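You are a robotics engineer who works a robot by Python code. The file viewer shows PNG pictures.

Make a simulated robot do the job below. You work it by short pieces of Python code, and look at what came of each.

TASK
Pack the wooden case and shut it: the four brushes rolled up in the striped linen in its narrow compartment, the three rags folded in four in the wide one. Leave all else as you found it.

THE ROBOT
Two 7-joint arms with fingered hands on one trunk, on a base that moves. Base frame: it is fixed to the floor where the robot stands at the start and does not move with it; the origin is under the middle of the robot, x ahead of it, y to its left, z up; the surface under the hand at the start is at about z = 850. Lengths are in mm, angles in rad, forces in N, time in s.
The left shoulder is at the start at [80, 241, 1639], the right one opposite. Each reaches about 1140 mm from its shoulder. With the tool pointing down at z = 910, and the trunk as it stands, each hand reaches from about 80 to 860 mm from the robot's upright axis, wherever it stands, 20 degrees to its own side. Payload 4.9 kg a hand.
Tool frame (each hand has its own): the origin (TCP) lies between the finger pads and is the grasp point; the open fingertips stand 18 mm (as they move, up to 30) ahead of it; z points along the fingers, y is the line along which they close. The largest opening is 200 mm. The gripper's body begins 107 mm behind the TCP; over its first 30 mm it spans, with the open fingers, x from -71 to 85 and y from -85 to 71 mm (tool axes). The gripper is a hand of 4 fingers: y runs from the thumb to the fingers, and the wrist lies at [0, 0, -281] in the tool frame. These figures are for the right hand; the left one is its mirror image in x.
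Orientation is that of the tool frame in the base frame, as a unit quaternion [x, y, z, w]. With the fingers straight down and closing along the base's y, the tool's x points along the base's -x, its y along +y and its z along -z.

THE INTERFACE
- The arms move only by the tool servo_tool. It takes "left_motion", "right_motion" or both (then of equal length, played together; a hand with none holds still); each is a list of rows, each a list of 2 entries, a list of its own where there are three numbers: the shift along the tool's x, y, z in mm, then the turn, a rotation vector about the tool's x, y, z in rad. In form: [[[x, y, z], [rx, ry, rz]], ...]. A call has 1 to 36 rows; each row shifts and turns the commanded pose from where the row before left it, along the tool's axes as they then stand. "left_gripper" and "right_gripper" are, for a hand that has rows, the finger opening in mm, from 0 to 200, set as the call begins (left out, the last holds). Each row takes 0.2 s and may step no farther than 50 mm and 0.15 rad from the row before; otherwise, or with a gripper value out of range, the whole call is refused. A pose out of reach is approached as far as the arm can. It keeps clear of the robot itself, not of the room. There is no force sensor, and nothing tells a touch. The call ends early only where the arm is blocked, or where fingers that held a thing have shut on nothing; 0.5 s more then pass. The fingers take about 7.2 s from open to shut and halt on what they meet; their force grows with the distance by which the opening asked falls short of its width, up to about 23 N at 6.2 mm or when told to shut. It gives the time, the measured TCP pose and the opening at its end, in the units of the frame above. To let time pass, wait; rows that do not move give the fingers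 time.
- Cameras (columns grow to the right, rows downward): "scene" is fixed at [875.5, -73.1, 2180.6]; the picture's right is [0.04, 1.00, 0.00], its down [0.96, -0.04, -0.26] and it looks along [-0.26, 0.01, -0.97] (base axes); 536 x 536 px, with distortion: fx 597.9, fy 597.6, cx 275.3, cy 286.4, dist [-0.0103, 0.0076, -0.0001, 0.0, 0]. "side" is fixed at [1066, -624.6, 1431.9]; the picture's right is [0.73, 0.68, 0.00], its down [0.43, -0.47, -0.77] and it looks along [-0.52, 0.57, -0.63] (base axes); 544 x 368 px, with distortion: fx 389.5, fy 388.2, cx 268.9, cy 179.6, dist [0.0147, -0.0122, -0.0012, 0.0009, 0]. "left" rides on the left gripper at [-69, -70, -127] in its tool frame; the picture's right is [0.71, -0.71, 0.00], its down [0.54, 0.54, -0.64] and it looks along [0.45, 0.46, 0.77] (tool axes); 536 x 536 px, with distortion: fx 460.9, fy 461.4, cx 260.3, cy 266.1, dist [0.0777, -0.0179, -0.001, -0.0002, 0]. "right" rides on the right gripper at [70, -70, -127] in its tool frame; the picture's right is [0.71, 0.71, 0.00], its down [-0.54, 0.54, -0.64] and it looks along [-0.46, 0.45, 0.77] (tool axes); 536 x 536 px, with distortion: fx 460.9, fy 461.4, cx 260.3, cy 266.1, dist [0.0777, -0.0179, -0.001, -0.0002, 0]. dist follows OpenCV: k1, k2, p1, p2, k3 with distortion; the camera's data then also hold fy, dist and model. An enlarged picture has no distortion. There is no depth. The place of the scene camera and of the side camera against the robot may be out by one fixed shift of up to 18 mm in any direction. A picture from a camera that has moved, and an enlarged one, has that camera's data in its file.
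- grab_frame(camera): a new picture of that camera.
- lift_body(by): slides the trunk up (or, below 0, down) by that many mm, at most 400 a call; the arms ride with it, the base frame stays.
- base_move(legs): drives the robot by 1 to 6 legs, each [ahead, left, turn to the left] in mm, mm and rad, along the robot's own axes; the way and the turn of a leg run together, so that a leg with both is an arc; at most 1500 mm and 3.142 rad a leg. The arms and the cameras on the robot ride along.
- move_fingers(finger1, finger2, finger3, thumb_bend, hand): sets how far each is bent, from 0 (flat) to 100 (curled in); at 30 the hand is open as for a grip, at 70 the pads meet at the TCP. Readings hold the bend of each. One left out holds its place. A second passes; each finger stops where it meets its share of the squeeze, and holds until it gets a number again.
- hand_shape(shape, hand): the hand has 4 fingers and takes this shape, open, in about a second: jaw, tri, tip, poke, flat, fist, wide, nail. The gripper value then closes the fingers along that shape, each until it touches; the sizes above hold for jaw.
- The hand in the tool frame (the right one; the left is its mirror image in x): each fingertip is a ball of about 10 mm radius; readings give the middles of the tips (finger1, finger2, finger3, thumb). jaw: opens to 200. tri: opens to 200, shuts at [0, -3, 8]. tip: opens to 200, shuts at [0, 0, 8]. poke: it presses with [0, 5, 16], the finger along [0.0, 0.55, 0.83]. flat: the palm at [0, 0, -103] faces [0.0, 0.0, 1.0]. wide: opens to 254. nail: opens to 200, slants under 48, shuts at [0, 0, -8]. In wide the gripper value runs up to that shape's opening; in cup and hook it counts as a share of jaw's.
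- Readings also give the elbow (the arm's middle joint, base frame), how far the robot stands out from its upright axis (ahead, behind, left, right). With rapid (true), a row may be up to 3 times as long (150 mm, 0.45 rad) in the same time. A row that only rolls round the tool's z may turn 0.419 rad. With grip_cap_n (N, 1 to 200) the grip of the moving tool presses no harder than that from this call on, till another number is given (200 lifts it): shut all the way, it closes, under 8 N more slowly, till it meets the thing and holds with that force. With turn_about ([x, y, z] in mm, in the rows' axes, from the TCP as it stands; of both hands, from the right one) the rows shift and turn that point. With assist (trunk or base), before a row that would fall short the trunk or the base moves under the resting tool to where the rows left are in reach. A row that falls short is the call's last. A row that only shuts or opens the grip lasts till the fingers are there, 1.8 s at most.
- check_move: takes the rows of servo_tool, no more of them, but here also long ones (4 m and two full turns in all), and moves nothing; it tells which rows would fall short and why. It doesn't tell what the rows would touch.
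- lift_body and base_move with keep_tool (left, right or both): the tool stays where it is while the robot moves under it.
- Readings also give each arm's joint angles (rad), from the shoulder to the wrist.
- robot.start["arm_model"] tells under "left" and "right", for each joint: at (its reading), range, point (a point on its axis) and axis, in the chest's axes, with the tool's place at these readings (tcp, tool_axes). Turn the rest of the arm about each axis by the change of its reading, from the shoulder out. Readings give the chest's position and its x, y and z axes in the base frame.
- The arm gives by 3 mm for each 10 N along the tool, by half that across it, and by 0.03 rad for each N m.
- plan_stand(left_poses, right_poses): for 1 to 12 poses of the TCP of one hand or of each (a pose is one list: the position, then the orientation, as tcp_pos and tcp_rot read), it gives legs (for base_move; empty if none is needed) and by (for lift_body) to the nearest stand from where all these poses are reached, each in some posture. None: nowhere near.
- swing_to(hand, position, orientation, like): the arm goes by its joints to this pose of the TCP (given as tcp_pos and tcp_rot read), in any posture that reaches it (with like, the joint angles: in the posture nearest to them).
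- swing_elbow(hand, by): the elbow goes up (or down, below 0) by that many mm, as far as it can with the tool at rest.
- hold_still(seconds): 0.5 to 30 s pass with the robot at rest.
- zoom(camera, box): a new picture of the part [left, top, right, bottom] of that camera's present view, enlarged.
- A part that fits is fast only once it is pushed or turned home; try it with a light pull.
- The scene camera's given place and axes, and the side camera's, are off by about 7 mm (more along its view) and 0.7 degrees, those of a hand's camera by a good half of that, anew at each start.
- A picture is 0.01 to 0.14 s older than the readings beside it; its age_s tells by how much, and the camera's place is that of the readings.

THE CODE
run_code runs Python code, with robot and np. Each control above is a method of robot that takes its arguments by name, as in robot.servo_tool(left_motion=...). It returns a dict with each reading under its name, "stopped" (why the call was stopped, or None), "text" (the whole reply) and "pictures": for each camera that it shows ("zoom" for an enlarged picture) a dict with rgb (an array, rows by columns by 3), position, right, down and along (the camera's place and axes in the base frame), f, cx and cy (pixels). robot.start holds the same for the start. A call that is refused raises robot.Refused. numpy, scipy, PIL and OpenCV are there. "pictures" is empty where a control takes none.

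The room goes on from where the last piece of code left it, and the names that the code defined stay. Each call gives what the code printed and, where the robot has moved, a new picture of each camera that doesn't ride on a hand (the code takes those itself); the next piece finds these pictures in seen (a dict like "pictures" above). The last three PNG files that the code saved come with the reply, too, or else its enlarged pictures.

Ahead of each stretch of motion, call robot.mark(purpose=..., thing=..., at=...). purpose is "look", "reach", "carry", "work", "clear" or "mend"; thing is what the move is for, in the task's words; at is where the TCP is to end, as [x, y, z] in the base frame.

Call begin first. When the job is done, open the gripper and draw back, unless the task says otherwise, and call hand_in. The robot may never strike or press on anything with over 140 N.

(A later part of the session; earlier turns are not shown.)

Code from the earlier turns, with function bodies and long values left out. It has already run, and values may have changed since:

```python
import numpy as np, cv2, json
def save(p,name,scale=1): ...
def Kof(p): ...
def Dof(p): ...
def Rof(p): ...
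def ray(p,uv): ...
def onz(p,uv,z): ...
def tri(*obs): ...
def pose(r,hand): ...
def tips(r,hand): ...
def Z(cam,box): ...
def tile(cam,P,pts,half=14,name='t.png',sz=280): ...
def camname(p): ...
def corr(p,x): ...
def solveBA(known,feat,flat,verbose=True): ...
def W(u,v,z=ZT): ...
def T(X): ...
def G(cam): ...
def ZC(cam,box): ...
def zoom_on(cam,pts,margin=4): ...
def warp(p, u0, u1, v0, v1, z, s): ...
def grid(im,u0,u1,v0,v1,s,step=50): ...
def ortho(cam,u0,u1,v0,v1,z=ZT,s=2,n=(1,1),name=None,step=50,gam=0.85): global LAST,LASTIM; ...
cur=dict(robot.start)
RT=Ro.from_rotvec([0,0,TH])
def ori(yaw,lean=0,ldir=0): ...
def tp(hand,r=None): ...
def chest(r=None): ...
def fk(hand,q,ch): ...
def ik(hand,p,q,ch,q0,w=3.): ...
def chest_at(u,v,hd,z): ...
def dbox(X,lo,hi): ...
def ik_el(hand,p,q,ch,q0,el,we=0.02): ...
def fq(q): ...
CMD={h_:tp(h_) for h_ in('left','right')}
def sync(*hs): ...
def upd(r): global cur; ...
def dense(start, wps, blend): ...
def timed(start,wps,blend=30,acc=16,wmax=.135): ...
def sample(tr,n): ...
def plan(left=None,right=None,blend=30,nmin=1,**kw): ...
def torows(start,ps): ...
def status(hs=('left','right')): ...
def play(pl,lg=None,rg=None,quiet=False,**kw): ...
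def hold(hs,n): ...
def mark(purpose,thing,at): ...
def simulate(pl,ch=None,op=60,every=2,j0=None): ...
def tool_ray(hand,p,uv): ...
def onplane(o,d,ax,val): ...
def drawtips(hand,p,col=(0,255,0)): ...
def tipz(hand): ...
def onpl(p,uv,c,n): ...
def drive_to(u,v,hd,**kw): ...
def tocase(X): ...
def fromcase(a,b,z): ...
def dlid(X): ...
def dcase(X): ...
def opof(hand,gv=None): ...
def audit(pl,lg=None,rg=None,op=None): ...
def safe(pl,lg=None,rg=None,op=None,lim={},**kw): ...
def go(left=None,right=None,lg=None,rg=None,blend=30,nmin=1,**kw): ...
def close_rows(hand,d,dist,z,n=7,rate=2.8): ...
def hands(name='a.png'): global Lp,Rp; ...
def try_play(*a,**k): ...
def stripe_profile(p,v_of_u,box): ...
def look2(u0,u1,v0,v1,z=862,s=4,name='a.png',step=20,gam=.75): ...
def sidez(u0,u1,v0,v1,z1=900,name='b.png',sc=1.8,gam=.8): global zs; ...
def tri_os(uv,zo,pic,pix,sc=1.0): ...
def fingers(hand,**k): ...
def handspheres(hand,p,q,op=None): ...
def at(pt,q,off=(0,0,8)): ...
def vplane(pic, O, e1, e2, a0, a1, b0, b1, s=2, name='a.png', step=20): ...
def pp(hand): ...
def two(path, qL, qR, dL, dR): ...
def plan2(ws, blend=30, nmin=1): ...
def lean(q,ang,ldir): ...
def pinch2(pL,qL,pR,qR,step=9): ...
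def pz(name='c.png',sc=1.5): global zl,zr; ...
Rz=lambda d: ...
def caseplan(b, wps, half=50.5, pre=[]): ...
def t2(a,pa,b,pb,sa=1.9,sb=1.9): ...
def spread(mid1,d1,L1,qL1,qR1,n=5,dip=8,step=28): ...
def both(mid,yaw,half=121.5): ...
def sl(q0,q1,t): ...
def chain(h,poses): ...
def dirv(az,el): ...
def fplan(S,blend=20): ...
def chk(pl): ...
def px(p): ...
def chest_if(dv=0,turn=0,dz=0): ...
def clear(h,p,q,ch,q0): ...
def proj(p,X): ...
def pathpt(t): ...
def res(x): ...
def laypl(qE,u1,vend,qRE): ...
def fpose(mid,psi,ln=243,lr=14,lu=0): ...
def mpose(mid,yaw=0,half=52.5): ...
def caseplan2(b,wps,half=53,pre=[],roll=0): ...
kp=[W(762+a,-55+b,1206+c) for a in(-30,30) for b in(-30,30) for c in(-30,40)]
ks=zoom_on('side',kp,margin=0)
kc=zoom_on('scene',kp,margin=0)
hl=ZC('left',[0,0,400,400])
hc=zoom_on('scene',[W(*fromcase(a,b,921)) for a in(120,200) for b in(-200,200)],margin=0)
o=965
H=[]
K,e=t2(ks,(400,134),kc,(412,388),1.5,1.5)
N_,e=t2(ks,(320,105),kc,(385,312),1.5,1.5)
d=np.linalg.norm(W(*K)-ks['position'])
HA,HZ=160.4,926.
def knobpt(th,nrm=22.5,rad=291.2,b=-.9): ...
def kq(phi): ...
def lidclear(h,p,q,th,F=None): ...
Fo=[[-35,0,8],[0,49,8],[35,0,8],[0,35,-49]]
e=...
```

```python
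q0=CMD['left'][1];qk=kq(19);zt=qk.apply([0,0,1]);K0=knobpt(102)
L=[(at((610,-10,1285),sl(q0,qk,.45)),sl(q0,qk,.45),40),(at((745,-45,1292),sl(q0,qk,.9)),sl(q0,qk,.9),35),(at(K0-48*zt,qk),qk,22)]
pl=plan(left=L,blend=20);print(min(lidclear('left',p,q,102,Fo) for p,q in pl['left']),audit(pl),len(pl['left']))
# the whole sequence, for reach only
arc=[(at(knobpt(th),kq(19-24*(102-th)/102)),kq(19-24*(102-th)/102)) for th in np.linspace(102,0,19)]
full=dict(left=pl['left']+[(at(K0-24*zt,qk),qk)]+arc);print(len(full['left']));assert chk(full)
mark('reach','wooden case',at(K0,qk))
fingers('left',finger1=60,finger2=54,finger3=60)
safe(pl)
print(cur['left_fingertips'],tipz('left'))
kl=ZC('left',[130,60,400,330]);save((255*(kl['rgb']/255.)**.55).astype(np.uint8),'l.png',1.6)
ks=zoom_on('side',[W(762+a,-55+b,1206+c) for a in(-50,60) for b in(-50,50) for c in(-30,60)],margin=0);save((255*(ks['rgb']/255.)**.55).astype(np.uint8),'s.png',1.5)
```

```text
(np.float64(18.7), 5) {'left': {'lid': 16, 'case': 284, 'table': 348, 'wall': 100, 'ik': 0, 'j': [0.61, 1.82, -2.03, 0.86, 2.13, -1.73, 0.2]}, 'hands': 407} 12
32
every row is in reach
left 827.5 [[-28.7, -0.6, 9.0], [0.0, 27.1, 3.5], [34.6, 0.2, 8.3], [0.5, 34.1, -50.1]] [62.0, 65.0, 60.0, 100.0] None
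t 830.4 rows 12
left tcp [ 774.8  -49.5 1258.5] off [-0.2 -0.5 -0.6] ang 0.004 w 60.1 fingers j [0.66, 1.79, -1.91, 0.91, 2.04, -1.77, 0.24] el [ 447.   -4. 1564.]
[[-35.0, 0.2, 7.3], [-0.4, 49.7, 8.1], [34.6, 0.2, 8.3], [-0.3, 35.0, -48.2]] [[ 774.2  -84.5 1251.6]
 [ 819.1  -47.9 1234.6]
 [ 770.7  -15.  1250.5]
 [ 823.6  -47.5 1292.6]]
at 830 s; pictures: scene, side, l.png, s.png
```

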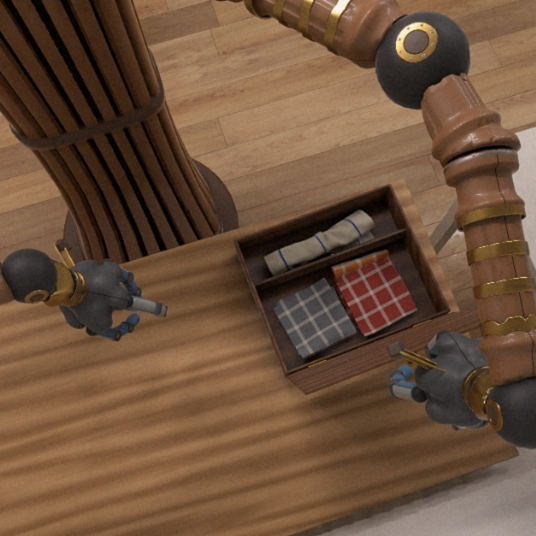

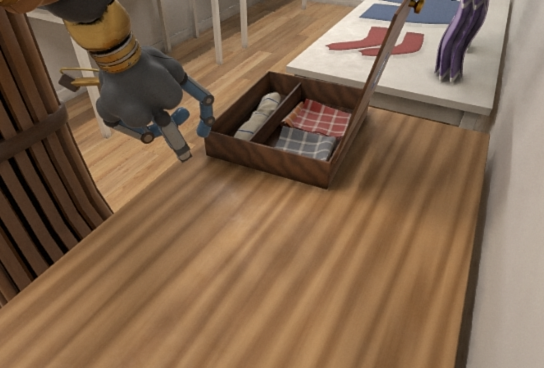

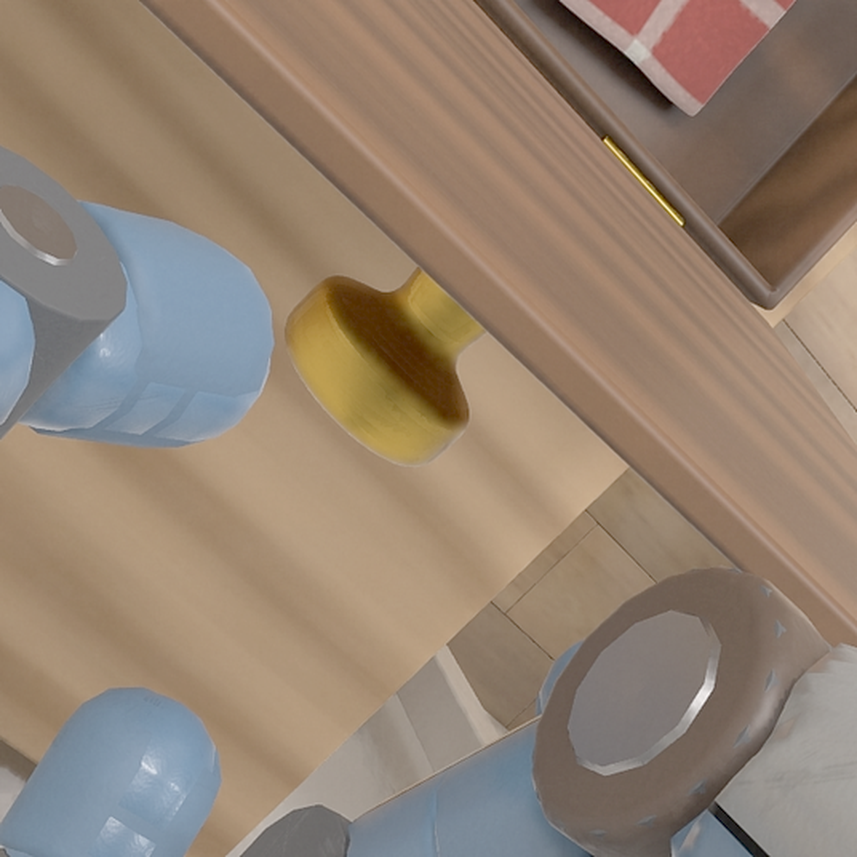

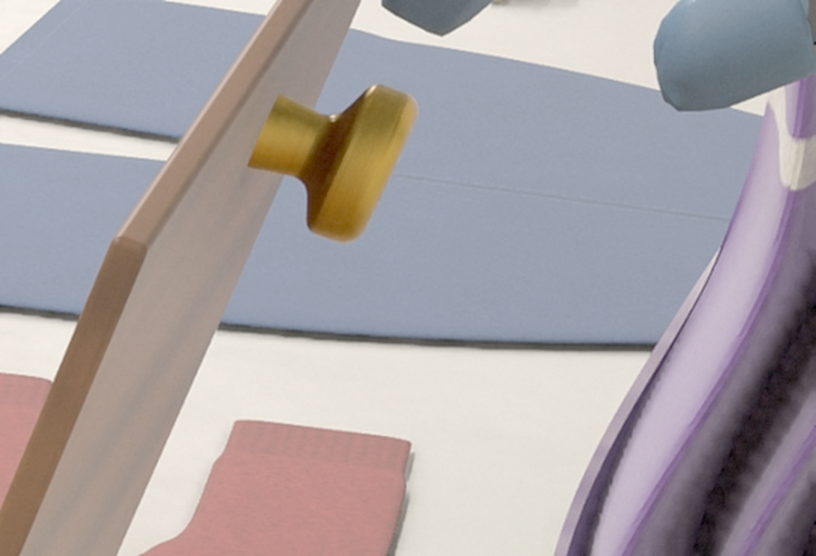

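```python
import inspect
print(status())
print(t2(kl,(378,372),ks,(362,163),1.6,1.5))
print('K0',K0, 'knobpt102',knobpt(102))
print(tipz('left'))
```

```text
left tcp [ 774.8  -49.5 1258.5] off [-0.2 -0.5 -0.6] ang 0.004 w 60.1 fingers j [0.66, 1.79, -1.91, 0.91, 2.04, -1.77, 0.24] el [ 447.   -4. 1564.]
right tcp [ 480.3 -483.6 1057.8] off [ 0.8 -0.9  0.3] ang 0.003 w 52.7 fingers j [0.65, 1.61, -2.01, 2.28, 1.17, -0.89, 0.69] el [ 454. -964. 1477.]
None
(array([ 762.3,  -49.7, 1205.1]), [0.7, 0.7])
K0 [ 756.8  -49.7 1206.2] knobpt102 [ 756.8  -49.7 1206.2]
[[ 774.2  -84.5 1251.6]
 [ 819.1  -47.9 1234.6]
 [ 770.7  -15.  1250.5]
 [ 823.6  -47.5 1292.6]]
at 830 s; pictures: none, as the robot has not moved
```

```python
mark('reach','wooden case',at(K0,qk))
pl=plan(left=[(at(K0,qk),qk,14)])
print(audit(pl), lidclear('left',at(K0,qk),qk,102))
play(pl)
print(tipz('left'))
kl2=G('left'); save(kl2,'kl2') if False else None
```

```text
{'left': {'lid': 3, 'case': 286, 'table': 330, 'wall': 103, 'ik': 0, 'j': [0.69, 1.75, -1.93, 0.99, 2.01, -1.7, 0.27]}, 'hands': 404} (np.float64(7.5), 13)
t 832.4 rows 4
left tcp [ 758.1  -50.  1212.6] off [-1.3 -0.4 -1.1] ang 0.004 w 60.3 fingers j [0.71, 1.76, -1.93, 1.02, 2.02, -1.69, 0.29] el [ 437.   15. 1550.]
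[[ 757.5  -85.1 1205.7]
 [ 802.4  -48.4 1188.7]
 [ 754.   -15.6 1204.6]
 [ 807.1  -48.5 1247.8]]
at 832 s; pictures: scene, side
```

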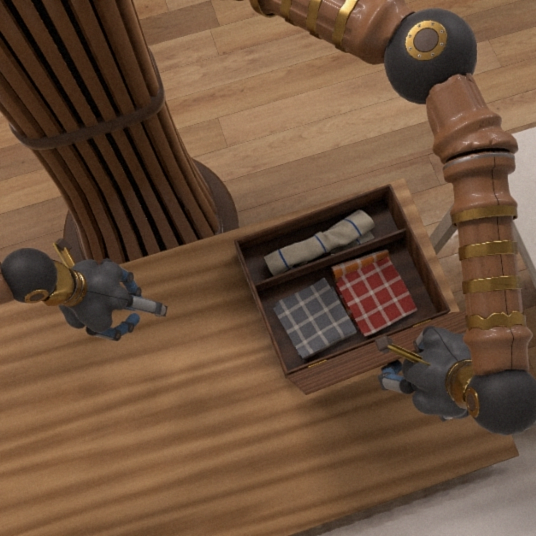

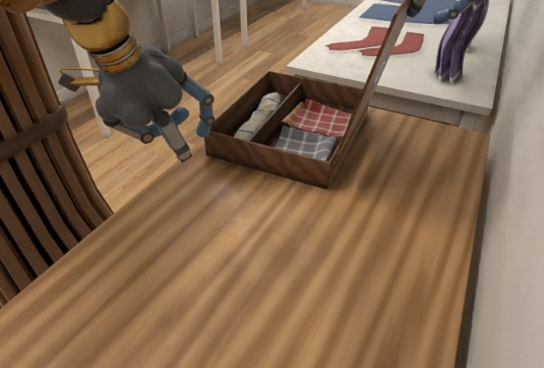

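```python
kl2=G('left'); save(kl2,'kl2.png',1.6)
ks2=ZC('side',[370,0,490,60]); save(ks2,'ks2.png',1.5)
```

```text
at 832 s; pictures: kl2.png, ks2.png
```

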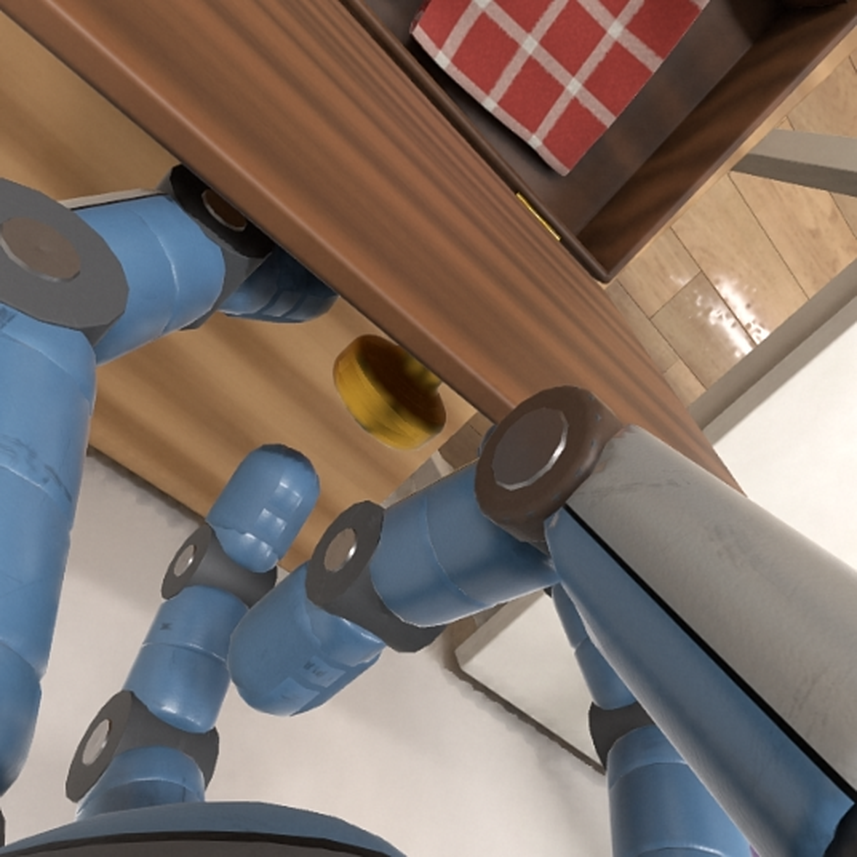

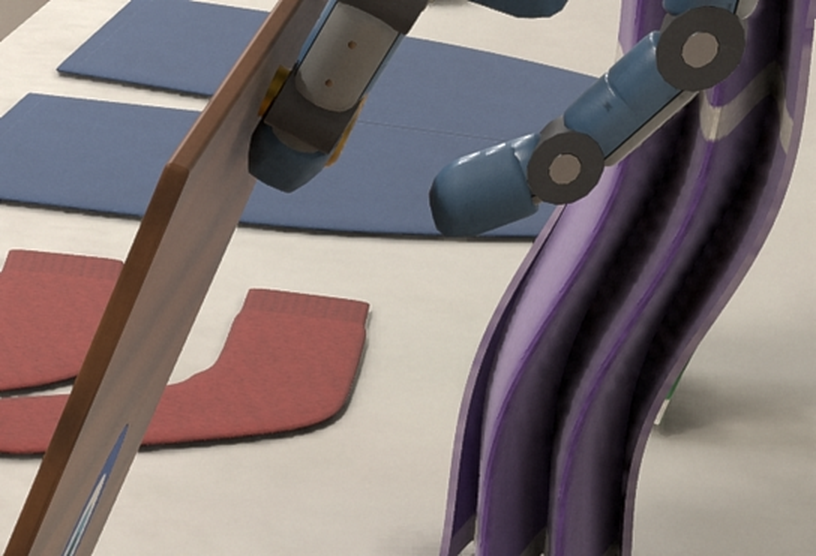

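```python
fingers('left',finger1=74,finger3=74)
tp=tipz('left');print(tp, np.linalg.norm(tp[0]-tp[2]))
kl2=G('left'); save(kl2,'kl2.png',1.6)
ks2=ZC('side',[370,0,490,60]); save(ks2,'ks2.png',1.5)
```

```text
left 833.7 [[-19.1, -0.6, 10.1], [-0.4, 49.7, 8.1], [16.8, -1.5, 7.9], [0.0, 34.7, -48.2]] [66.0, 54.0, 67.0, 100.0] None
[[ 754.4  -69.5 1203.3]
 [ 801.7  -48.7 1188.7]
 [ 752.7  -33.6 1205.6]
 [ 805.9  -48.  1246.8]] 35.97860475338088
at 834 s; pictures: scene, side, kl2.png, ks2.png
```

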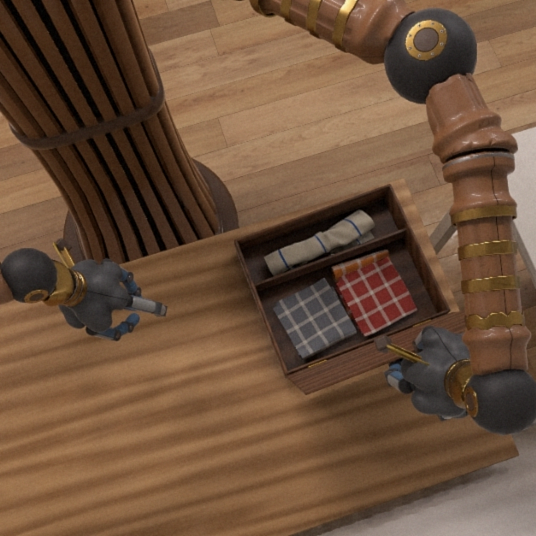

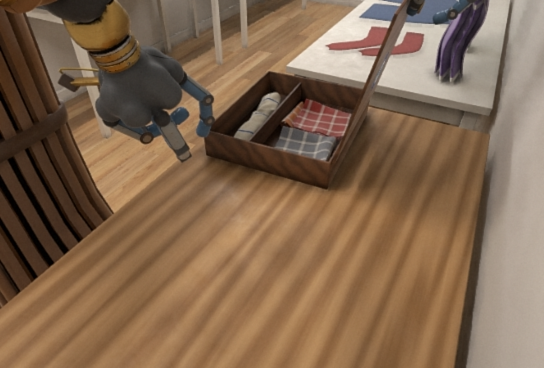

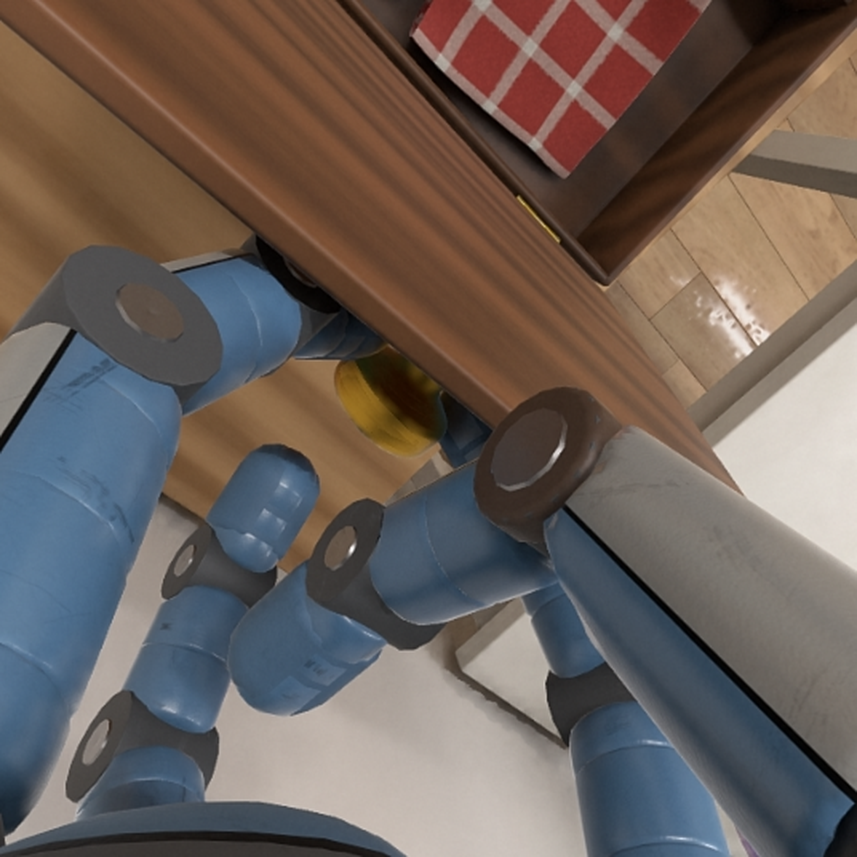

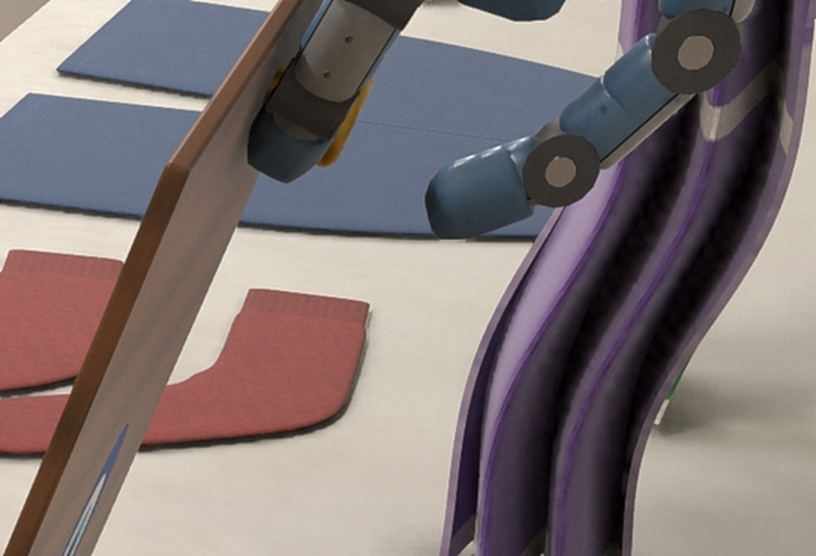

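```python
OFF=(0,-1,9)
P0=CMD['left'][0]+CMD['left'][1].apply(OFF)
c0=tocase(P0[None])[0]; d=c0-[HA,0,HZ]; t=np.radians(102)
RAD=d@[-np.cos(t),0,np.sin(t)]; NRM=d@[np.sin(t),0,np.cos(t)]; BB=c0[1]
print(P0,RAD,NRM,BB)
def lidpose(th,dn=0,dr=0):
    q=kq(19-24*(102-th)/102); return at(knobpt(th,NRM+dn,RAD+dr,BB),q,OFF),q
for th in (102,95,85,70,55,40,25,10,0):
    p,q=lidpose(th);print(th,p,lidclear('left',p,q,th))
ths=[101,99,96,92,88,84,80,76,72,68,64,60,56,52,48,44,40,36,32,28,24,20,16,12.5,9.5,7,5,3.5,2.2,1.2,0.5,0]
pl={'left':[lidpose(t_) for t_ in ths]}
print(audit(pl));chk(pl)
```

```text
[ 755.5  -49.8 1205.5] 290.3293231917636 21.385584504953663 -0.9000000000000039
102 [ 759.4  -49.6 1213.7] (np.float64(7.2), 5)
95 [ 724.5  -51.1 1221.7] (np.float64(7.1), 5)
85 [ 673.6  -53.2 1225.5] (np.float64(6.9), 5)
70 [ 597.9  -56.4 1214.8] (np.float64(6.7), 5)
55 [ 527.7  -59.3 1184.9] (np.float64(6.4), 5)
40 [ 467.5  -61.8 1137.9] (np.float64(6.1), 5)
25 [ 421.6  -63.8 1077.1] (np.float64(5.8), 5)
10 [ 392.9  -65.  1006.5] (np.float64(5.5), 5)
0 [384.4 -65.3 956.4] (np.float64(5.4), 5)
{'left': {'lid': -12, 'case': 25, 'table': 86, 'wall': 121, 'ik': 0, 'j': [1.5, 1.59, -2.31, 2.35, 0.93, -1.01, 1.08]}, 'hands': 293}
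every row is in reach
at 834 s; pictures: scene, side
```

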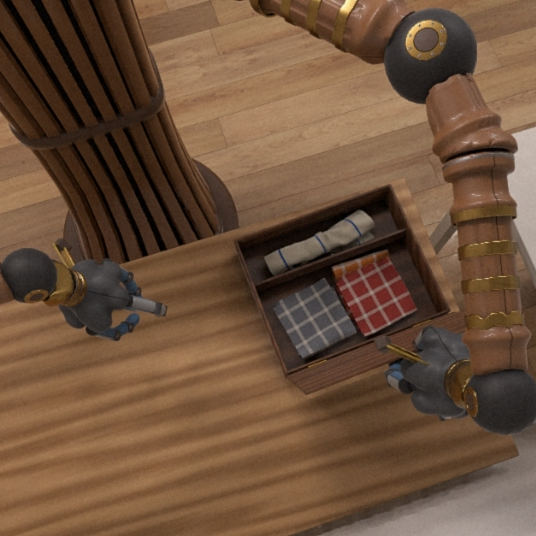

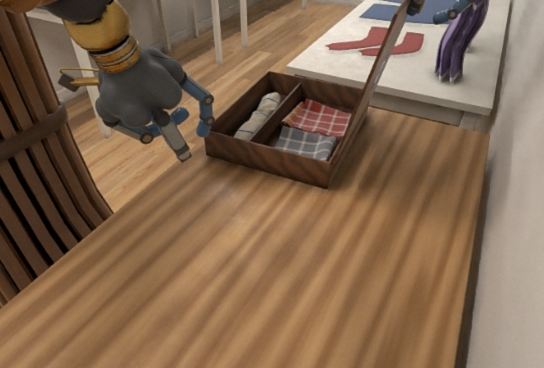

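```python
z1=ZC('scene',[225,175,465,400]); save(z1,'z1.png',1.5)
z2=ZC('side',[195,60,385,195]); save(z2,'z2.png',1.7)
```

```text
at 834 s; pictures: z1.png, z2.png
```

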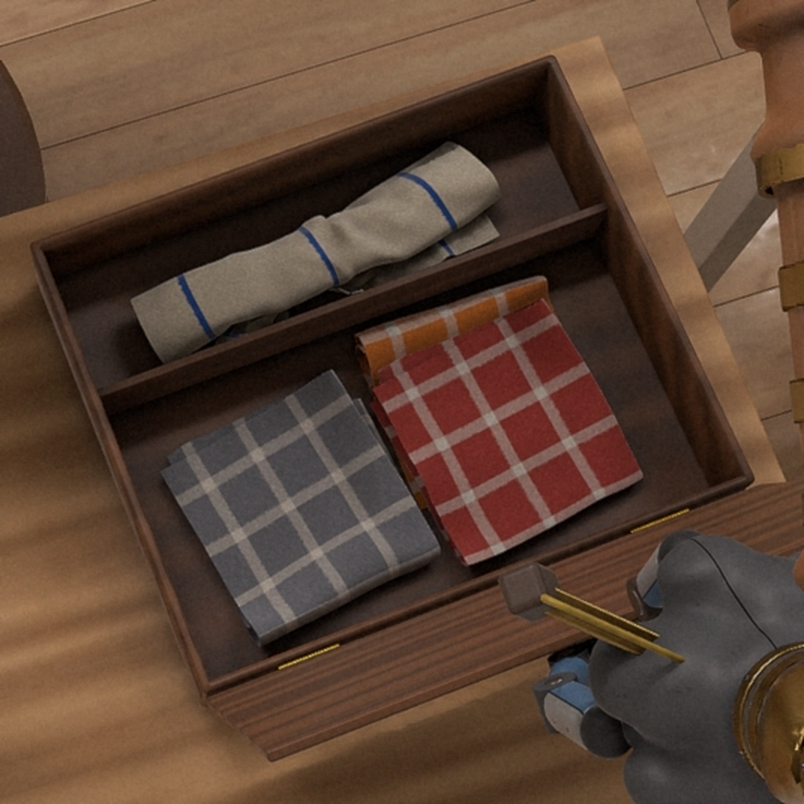

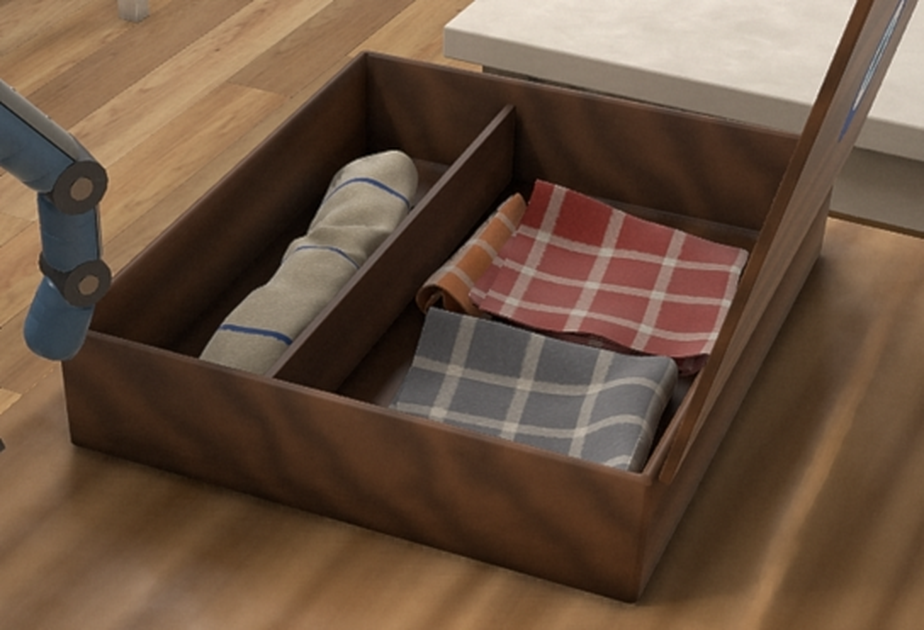

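```python
mark('work','wooden case',lidpose(0)[0])
pl={'left':[lidpose(t_) for t_ in [101,99,96,92,88,84,80,76,72,68,64,60,57,55]]}
play(pl)
print(cur['left_fingertips'],cur['left_bend'])
kl3=G('left'); save(kl3,'kl3.png',1.3)
ks3=ZC('side',[195,0,395,200]); save(ks3,'ks3.png',1.5)
```

```text
t 837.0 rows 14
Traceback (most recent call last):
  File "code278", line 3, in <module>
    play(pl)
    ~~~~^^^^
  File "code11", line 62, in play
    if not quiet: print('t',cur['time_s'],'rows',n);status(pl.keys())
                                                    ~~~~~~^^^^^^^^^^^
  File "code11", line 50, in status
    p,q=tp(h_); print(h_,'tcp',p,'off',p-CMD[h_][0],'ang %.3f'%(q*CMD[h_][1].inv()).magnitude(),'w',cur[h_+'_gripper_width'],cur[h_+'_shape'],'j',fq(cur[h_+'_joint angles']),'el',T(cur[h_+'_elbow']).round())
        ~~^^^^
TypeError: 'numpy.ndarray' object is not callable
at 837 s; pictures: scene, side
```

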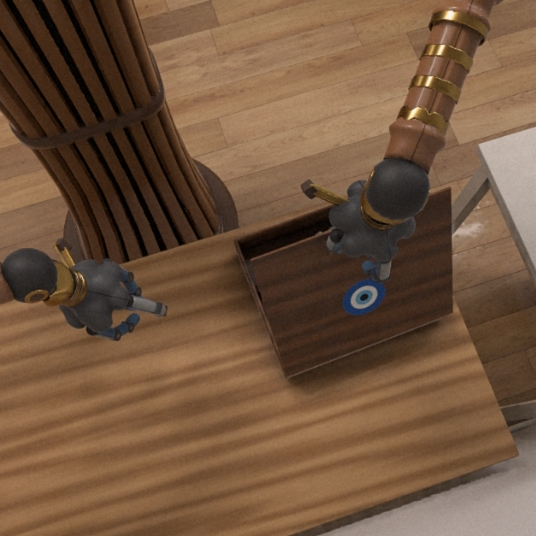

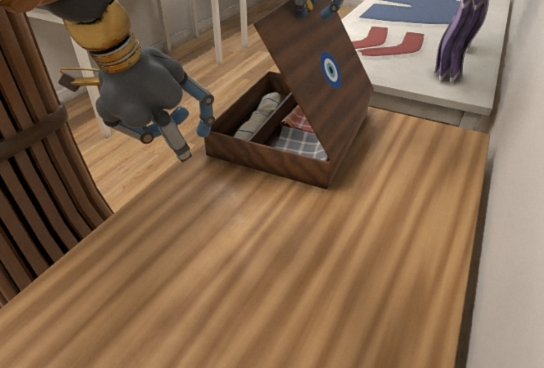

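```python
import linecache,re
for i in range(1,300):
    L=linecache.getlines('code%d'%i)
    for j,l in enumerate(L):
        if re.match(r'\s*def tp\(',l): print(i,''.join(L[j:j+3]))
kl3=G('left'); save(kl3,'kl3.png',1.3)
ks3=ZC('side',[195,0,395,200]); save(ks3,'ks3.png',1.5)
print(cur['left_fingertips'],cur['left_bend'])
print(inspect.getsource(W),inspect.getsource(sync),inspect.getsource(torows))
```

```text
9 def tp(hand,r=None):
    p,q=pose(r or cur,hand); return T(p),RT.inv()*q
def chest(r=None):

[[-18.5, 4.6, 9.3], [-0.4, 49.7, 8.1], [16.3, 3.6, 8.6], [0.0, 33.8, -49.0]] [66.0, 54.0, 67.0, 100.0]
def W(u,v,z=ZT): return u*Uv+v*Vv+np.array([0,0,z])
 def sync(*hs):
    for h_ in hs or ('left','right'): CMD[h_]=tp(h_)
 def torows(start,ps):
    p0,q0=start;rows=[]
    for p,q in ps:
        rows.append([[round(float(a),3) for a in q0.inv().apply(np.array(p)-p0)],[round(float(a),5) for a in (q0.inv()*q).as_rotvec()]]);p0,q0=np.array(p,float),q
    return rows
at 837 s; pictures: kl3.png, ks3.png
```

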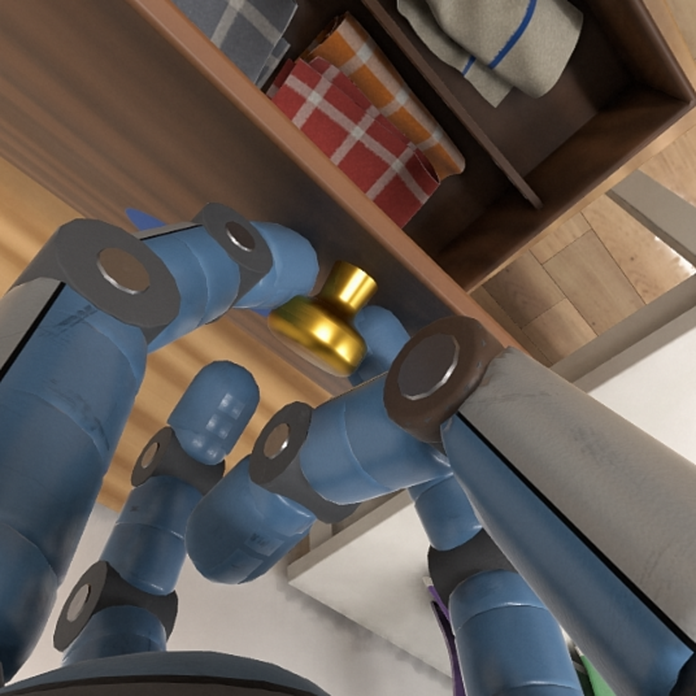

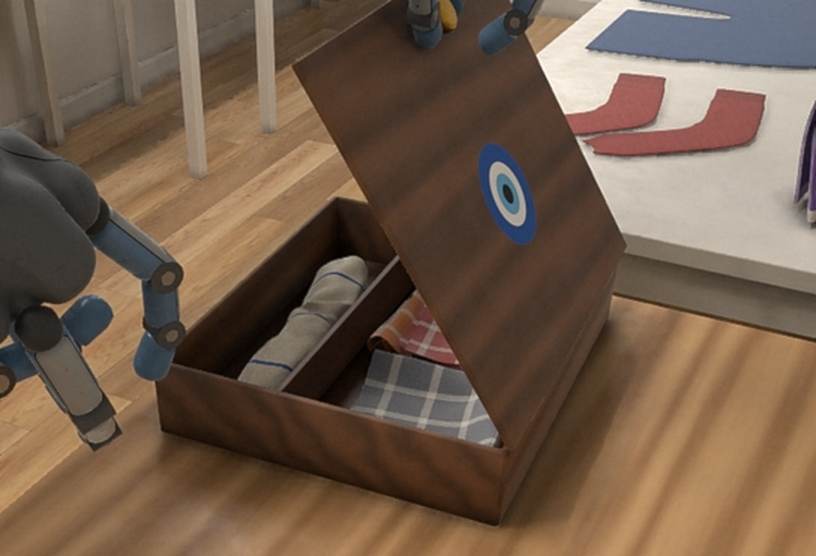

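```python
def tp(hand,r=None):
    p,q=pose(r or cur,hand); return T(p),RT.inv()*q
status()
print(tipz('left'))
kl4=ZC('left',[170,160,330,320]); save(kl4,'kl4.png',1.5)
ks4=ZC('side',[280,0,350,40]); save(ks4,'ks4.png',1.5)
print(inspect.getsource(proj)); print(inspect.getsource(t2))
def lidcorners(th,L=322,hw=191):
    return np.array([knobpt(th,n_,L,b_) for b_ in(-hw,hw) for n_ in (-4.5,5)])
for th in (53,55,57):
    print(th, proj(ks3,lidcorners(th))*1.5)
print('knob model',proj(kl4,np.array([knobpt(55,n_) for n_ in (5,23.5,28,32.5)]))*1.5, proj(kl4,tipz('left'))*1.5)
```

```text
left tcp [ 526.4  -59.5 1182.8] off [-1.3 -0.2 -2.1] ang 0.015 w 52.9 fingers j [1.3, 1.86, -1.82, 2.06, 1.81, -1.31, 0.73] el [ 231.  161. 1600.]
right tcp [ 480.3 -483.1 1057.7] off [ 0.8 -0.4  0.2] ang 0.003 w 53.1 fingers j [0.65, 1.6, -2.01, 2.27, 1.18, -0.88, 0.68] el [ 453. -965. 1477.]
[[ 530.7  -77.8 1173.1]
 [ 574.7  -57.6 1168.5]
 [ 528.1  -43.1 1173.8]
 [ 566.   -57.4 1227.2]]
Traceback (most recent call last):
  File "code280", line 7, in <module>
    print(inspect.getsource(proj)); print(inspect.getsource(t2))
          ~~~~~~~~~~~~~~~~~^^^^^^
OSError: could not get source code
at 837 s; pictures: kl4.png, ks4.png
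```

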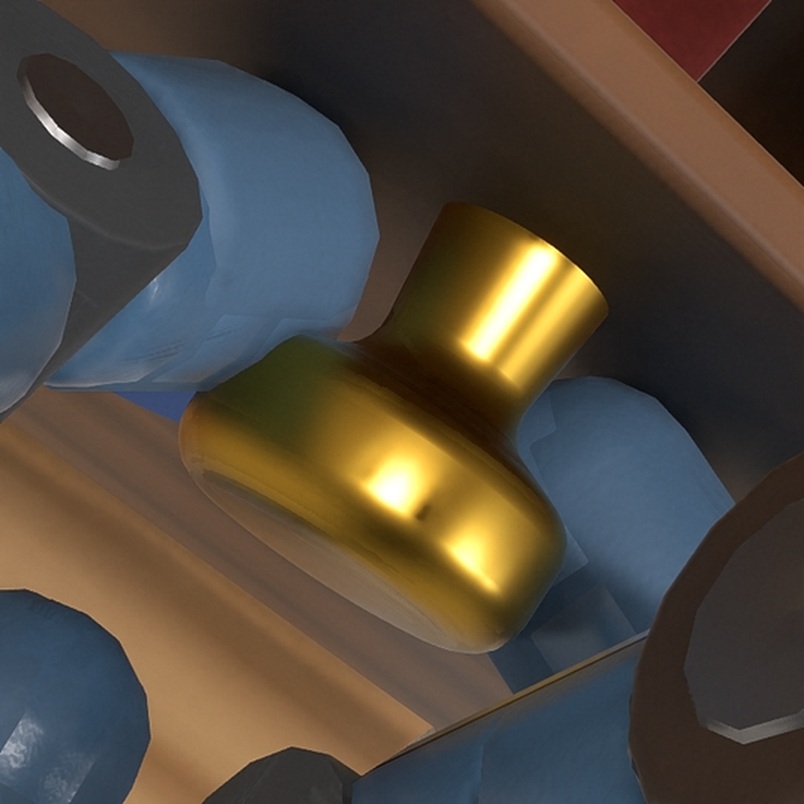

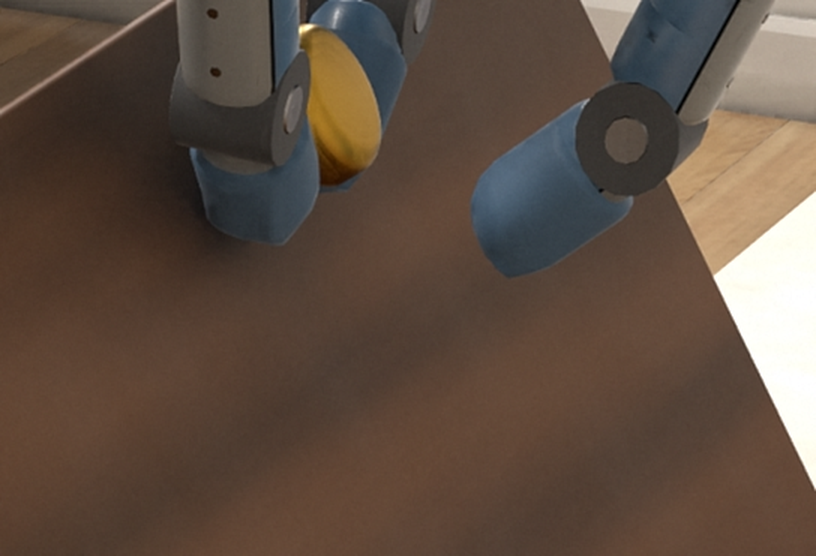

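```python
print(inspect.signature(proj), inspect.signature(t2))
def rayT(p,px,s=1):
    x=(px[0]/s-p['cx'])/p['f'];y=(px[1]/s-p['cy'])/p['f']
    d=np.array(p['along'])+x*np.array(p['right'])+y*np.array(p['down'])
    return T(np.array(p['position'])),RT.inv().apply(d)
def polar(X):
    c=tocase(np.atleast_2d(X));d=c-[HA,0,HZ];return np.c_[np.hypot(d[:,0],d[:,2]),np.degrees(np.arctan2(d[:,2],-d[:,0])),c[:,1]]
def onb(p,px,s,b):
    o,d=rayT(p,px,s);b0=tocase(o[None])[0,1];b1=tocase((o+d)[None])[0,1];return o+d*(b-b0)/(b1-b0)
tz=tipz('left');mid=(tz[0]+tz[2])/2;bm=tocase(mid[None])[0,1]
print('mid',mid,polar(mid))
for nm,px in (('base',(526,262)),('headtop',(335,560)),('headc',(372,490))):
    X=onb(kl4,px,1.5,bm);print(nm,X,polar(X))
print(t2(kl4,(372,490),ks4,(322,105),1.5,1.5))
for nm,px in (('corner',(294,65)),):
    X=onb(ks3,px,1.5,-191);print(nm,X,polar(X))
print(proj(kl4,tz)*1.5, proj(kl4,np.array([W(*x) for x in tz]))*1.5)
```

```text
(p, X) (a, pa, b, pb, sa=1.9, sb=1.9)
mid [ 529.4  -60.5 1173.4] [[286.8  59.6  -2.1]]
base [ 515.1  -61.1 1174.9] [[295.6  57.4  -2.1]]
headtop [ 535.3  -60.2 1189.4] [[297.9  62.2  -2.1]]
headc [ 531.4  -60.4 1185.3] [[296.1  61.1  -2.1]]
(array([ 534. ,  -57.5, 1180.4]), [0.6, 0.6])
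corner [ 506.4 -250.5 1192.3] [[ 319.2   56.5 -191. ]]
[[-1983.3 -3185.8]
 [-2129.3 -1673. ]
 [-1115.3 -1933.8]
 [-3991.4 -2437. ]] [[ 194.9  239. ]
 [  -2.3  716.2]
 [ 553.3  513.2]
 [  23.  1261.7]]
at 837 s; pictures: none, as the robot has not moved
```

```python
ph55=19-24*47/102
def mk(phend):
    def f(th,dn=0,dr=0):
        s=(55-th)/55; ph=ph55+(phend-ph55)*(1-(1-s)**1.35)
        q=kq(ph); return at(knobpt(th,NRM+dn,RAD+dr,BB),q,OFF),q
    return f
ths=[54,52,49,45.5,42,38,34,30,26,22,18.5,15,12,9.5,7.5,5.5,4,2.8,1.8,1,0.4,0]
for pe in (-20,-26,-32):
    f=mk(pe);pl={'left':[f(t_) for t_ in ths]}
    print(pe,audit(pl),[lidclear('left',*f(t_),t_)[0] for t_ in (50,30,10,0)]);chk(pl)
print([ (j['range']) for j in robot.start['arm_model']['left']['joints']] if 'joints' in robot.start['arm_model']['left'] else robot.start['arm_model']['left'])
```

```text
-20 {'left': {'lid': 113, 'case': 26, 'table': 87, 'wall': 390, 'ik': 0, 'j': [1.75, 1.45, -2.36, 2.44, 0.51, -1.01, 1.07]}, 'hands': 295} [np.float64(6.9), np.float64(6.8), np.float64(6.6), np.float64(6.4)]
every row is in reach
-26 {'left': {'lid': 113, 'case': 26, 'table': 88, 'wall': 391, 'ik': 0, 'j': [1.85, 1.41, -2.41, 2.46, 0.35, -0.97, 1.06]}, 'hands': 295} [np.float64(6.9), np.float64(6.8), np.float64(6.7), np.float64(6.6)]
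every row is in reach
-32 {'left': {'lid': 113, 'case': 26, 'table': 88, 'wall': 391, 'ik': 3, 'j': [1.86, 1.44, -2.51, 2.47, 0.12, -0.88, 1.22]}, 'hands': 295} [np.float64(6.9), np.float64(6.9), np.float64(6.8), np.float64(6.7)]
every row is in reach
{'at': [0.59324, 0.67893, -1.50901, 1.68634, 0.68347, -1.69594, 2.57227], 'range': [[-1.8675, 1.8675], [-1.15192, 2.16421], [-2.56563, 2.56563], [0.03491, 2.56563], [-2.86234, 2.86234], [-2.00713, 2.00713], [-3.00197, 3.00197]], 'point': [[73.5, 243.7, 110.4], [73.9, 243.5, 0.0], [144.2, 290.4, -104.2], [332.8, 366.8, -345.6], [427.7, 267.0, -360.0], [577.4, 32.5, -323.0], [577.8, 32.2, -393.0]], 'axis': [[-0.0037, 0.0016, 1.0], [0.5591, -0.8291, 0.0034], [-0.5236, -0.3499, 0.7768], [-0.6071, -0.4865, -0.6283], [-0.5334, 0.8356, -0.1316], [-0.8427, -0.5384, -0.003], [-0.0062, 0.0041, 1.0]], 'slides': [False, False, False, False, False, False, False], 'tcp': [579.1, 31.3, -603.7], 'tool_axes': [[-1.0, 0.0008, -0.0063], [0.0008, 1.0, -0.0041], [0.0062, -0.0041, -1.0]]}
at 837 s; pictures: scene, side
```

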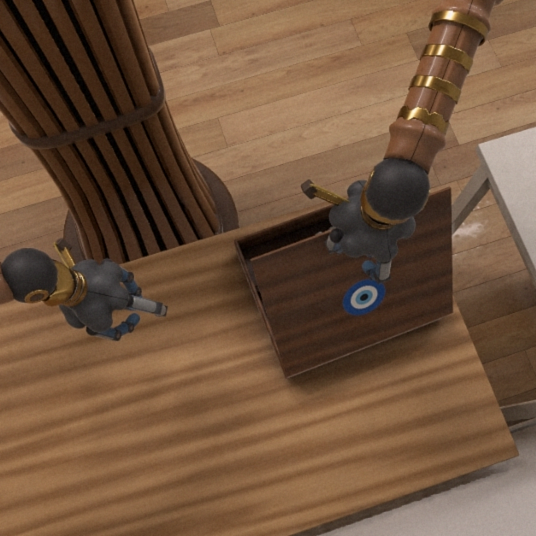

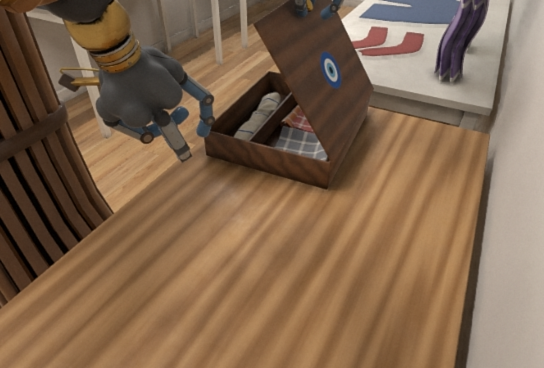

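```python
f=mk(-22);pl={'left':[f(t_) for t_ in ths]}
mark('work','wooden case',f(0)[0])
play(pl)
print(cur['left_fingertips'],cur['left_bend']);print(tipz('left'))
kl5=G('left'); save(kl5,'kl5.png',1.3)
ks5=ZC('side',[195,40,385,200]); save(ks5,'ks5.png',1.7)
```

```text
t 841.7 rows 22
left tcp [381.5 -67.4 955.3] off [-0.3 -1.9 -0.8] ang 0.007 w 54.6 fingers j [1.74, 1.49, -2.42, 2.45, 0.42, -0.96, 1.16] el [  27.  199. 1412.]
[[-18.7, 2.7, 9.2], [-0.4, 49.7, 8.1], [18.0, 4.1, 9.8], [0.0, 33.8, -49.0]] [65.0, 54.0, 66.0, 100.0]
[[ 388.3  -85.8  947.9]
 [ 430.6  -65.4  966.4]
 [ 388.1  -49.1  947.7]
 [ 394.5  -66.5 1013.4]]
at 842 s; pictures: scene, side, kl5.png, ks5.png
```

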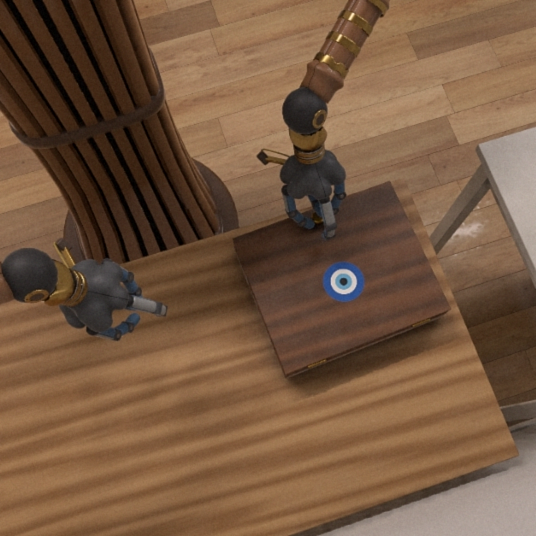

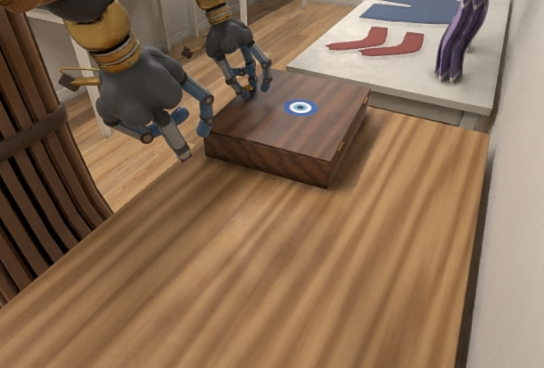

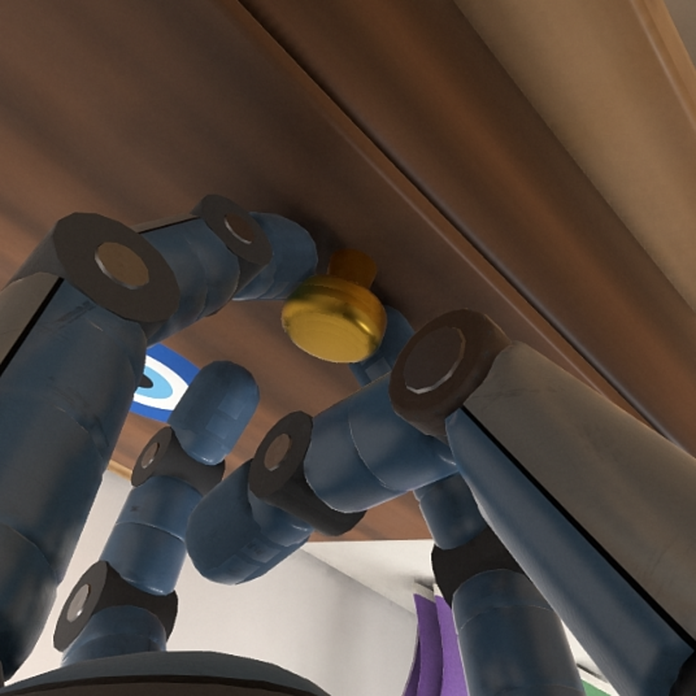

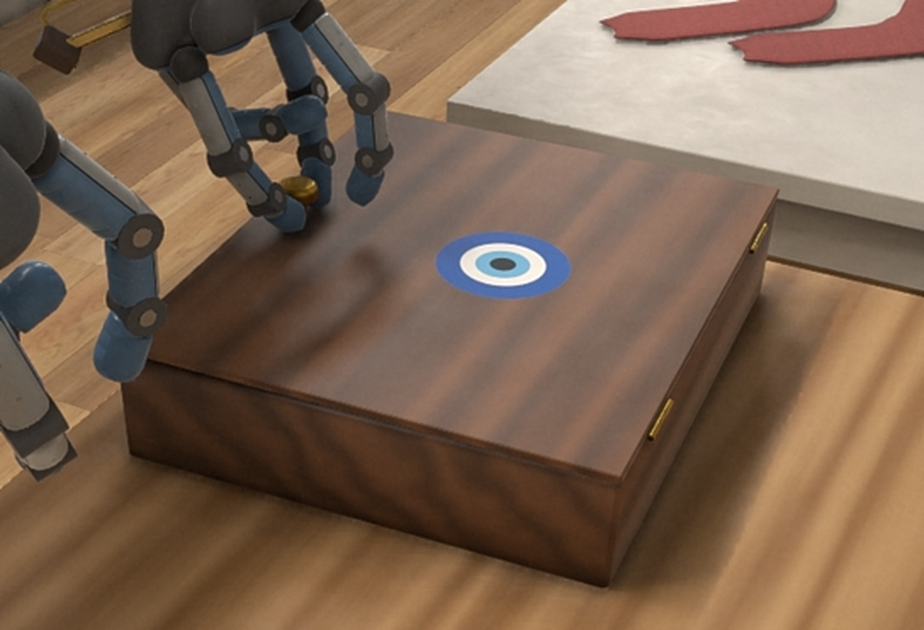

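```python
ks6=ZC('side',[200,122,270,172]); save(ks6,'ks6.png',1.7)
kl6=ZC('left',[200,50,400,250]); save(kl6,'kl6.png',1.5)
```

```text
at 842 s; pictures: ks6.png, kl6.png
```

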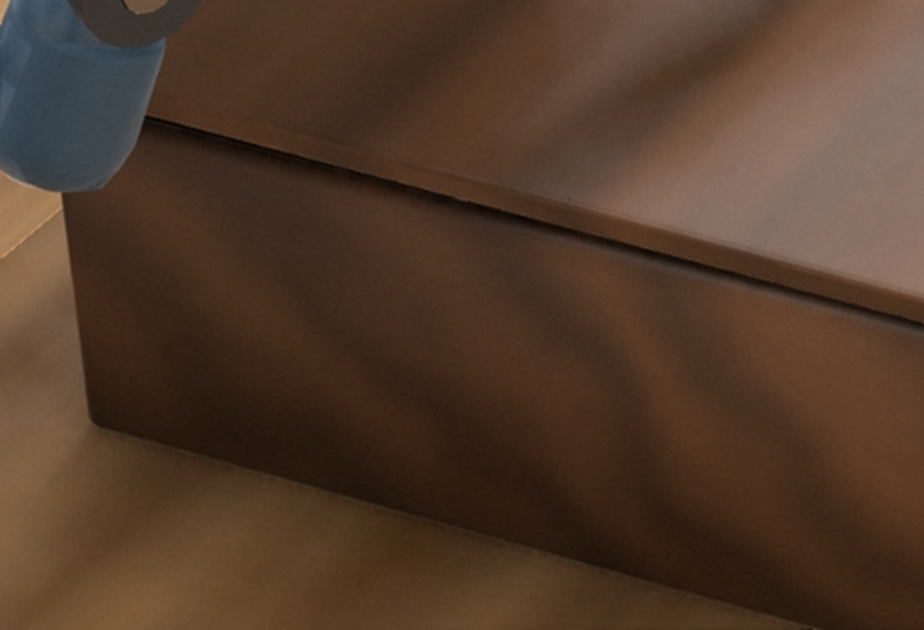

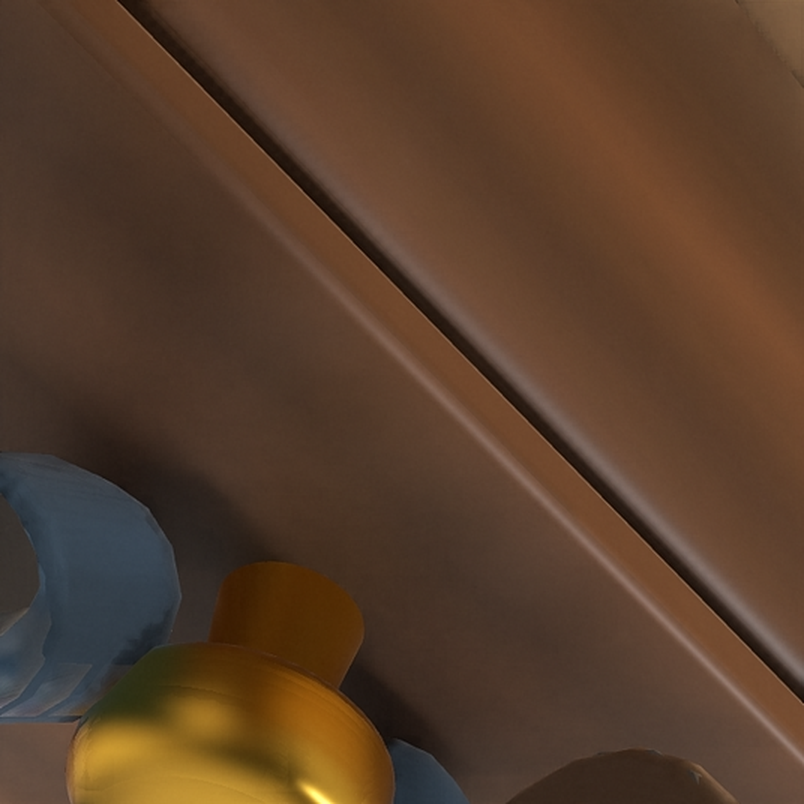

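```python
p,q=CMD['left']
mark('work','wooden case',p+[0,0,-4])
play({'left':[(p+[0,0,-2],q),(p+[0,0,-4],q)]})
print(cur['left_fingertips'],cur['left_bend']);print(tipz('left'))
ks6=ZC('side',[200,122,270,172]); save(ks6,'ks6.png',1.7)
kl6=ZC('left',[200,50,400,250]); save(kl6,'kl6.png',1.5)
```

```text
t 842.5 rows 2
left tcp [381.2 -67.3 952.7] off [-0.6 -1.8  0.6] ang 0.006 w 54.6 fingers j [1.74, 1.48, -2.42, 2.45, 0.42, -0.95, 1.16] el [  27.  199. 1410.]
[[-18.7, 2.7, 9.2], [-0.4, 49.7, 8.1], [18.0, 4.1, 9.8], [0.0, 33.8, -49.0]] [65.0, 54.0, 66.0, 100.0]
[[ 388.   -85.7  945.3]
 [ 430.3  -65.4  963.8]
 [ 387.9  -49.   945.1]
 [ 394.2  -66.4 1010.8]]
at 842 s; pictures: scene, side, ks6.png, kl6.png
```

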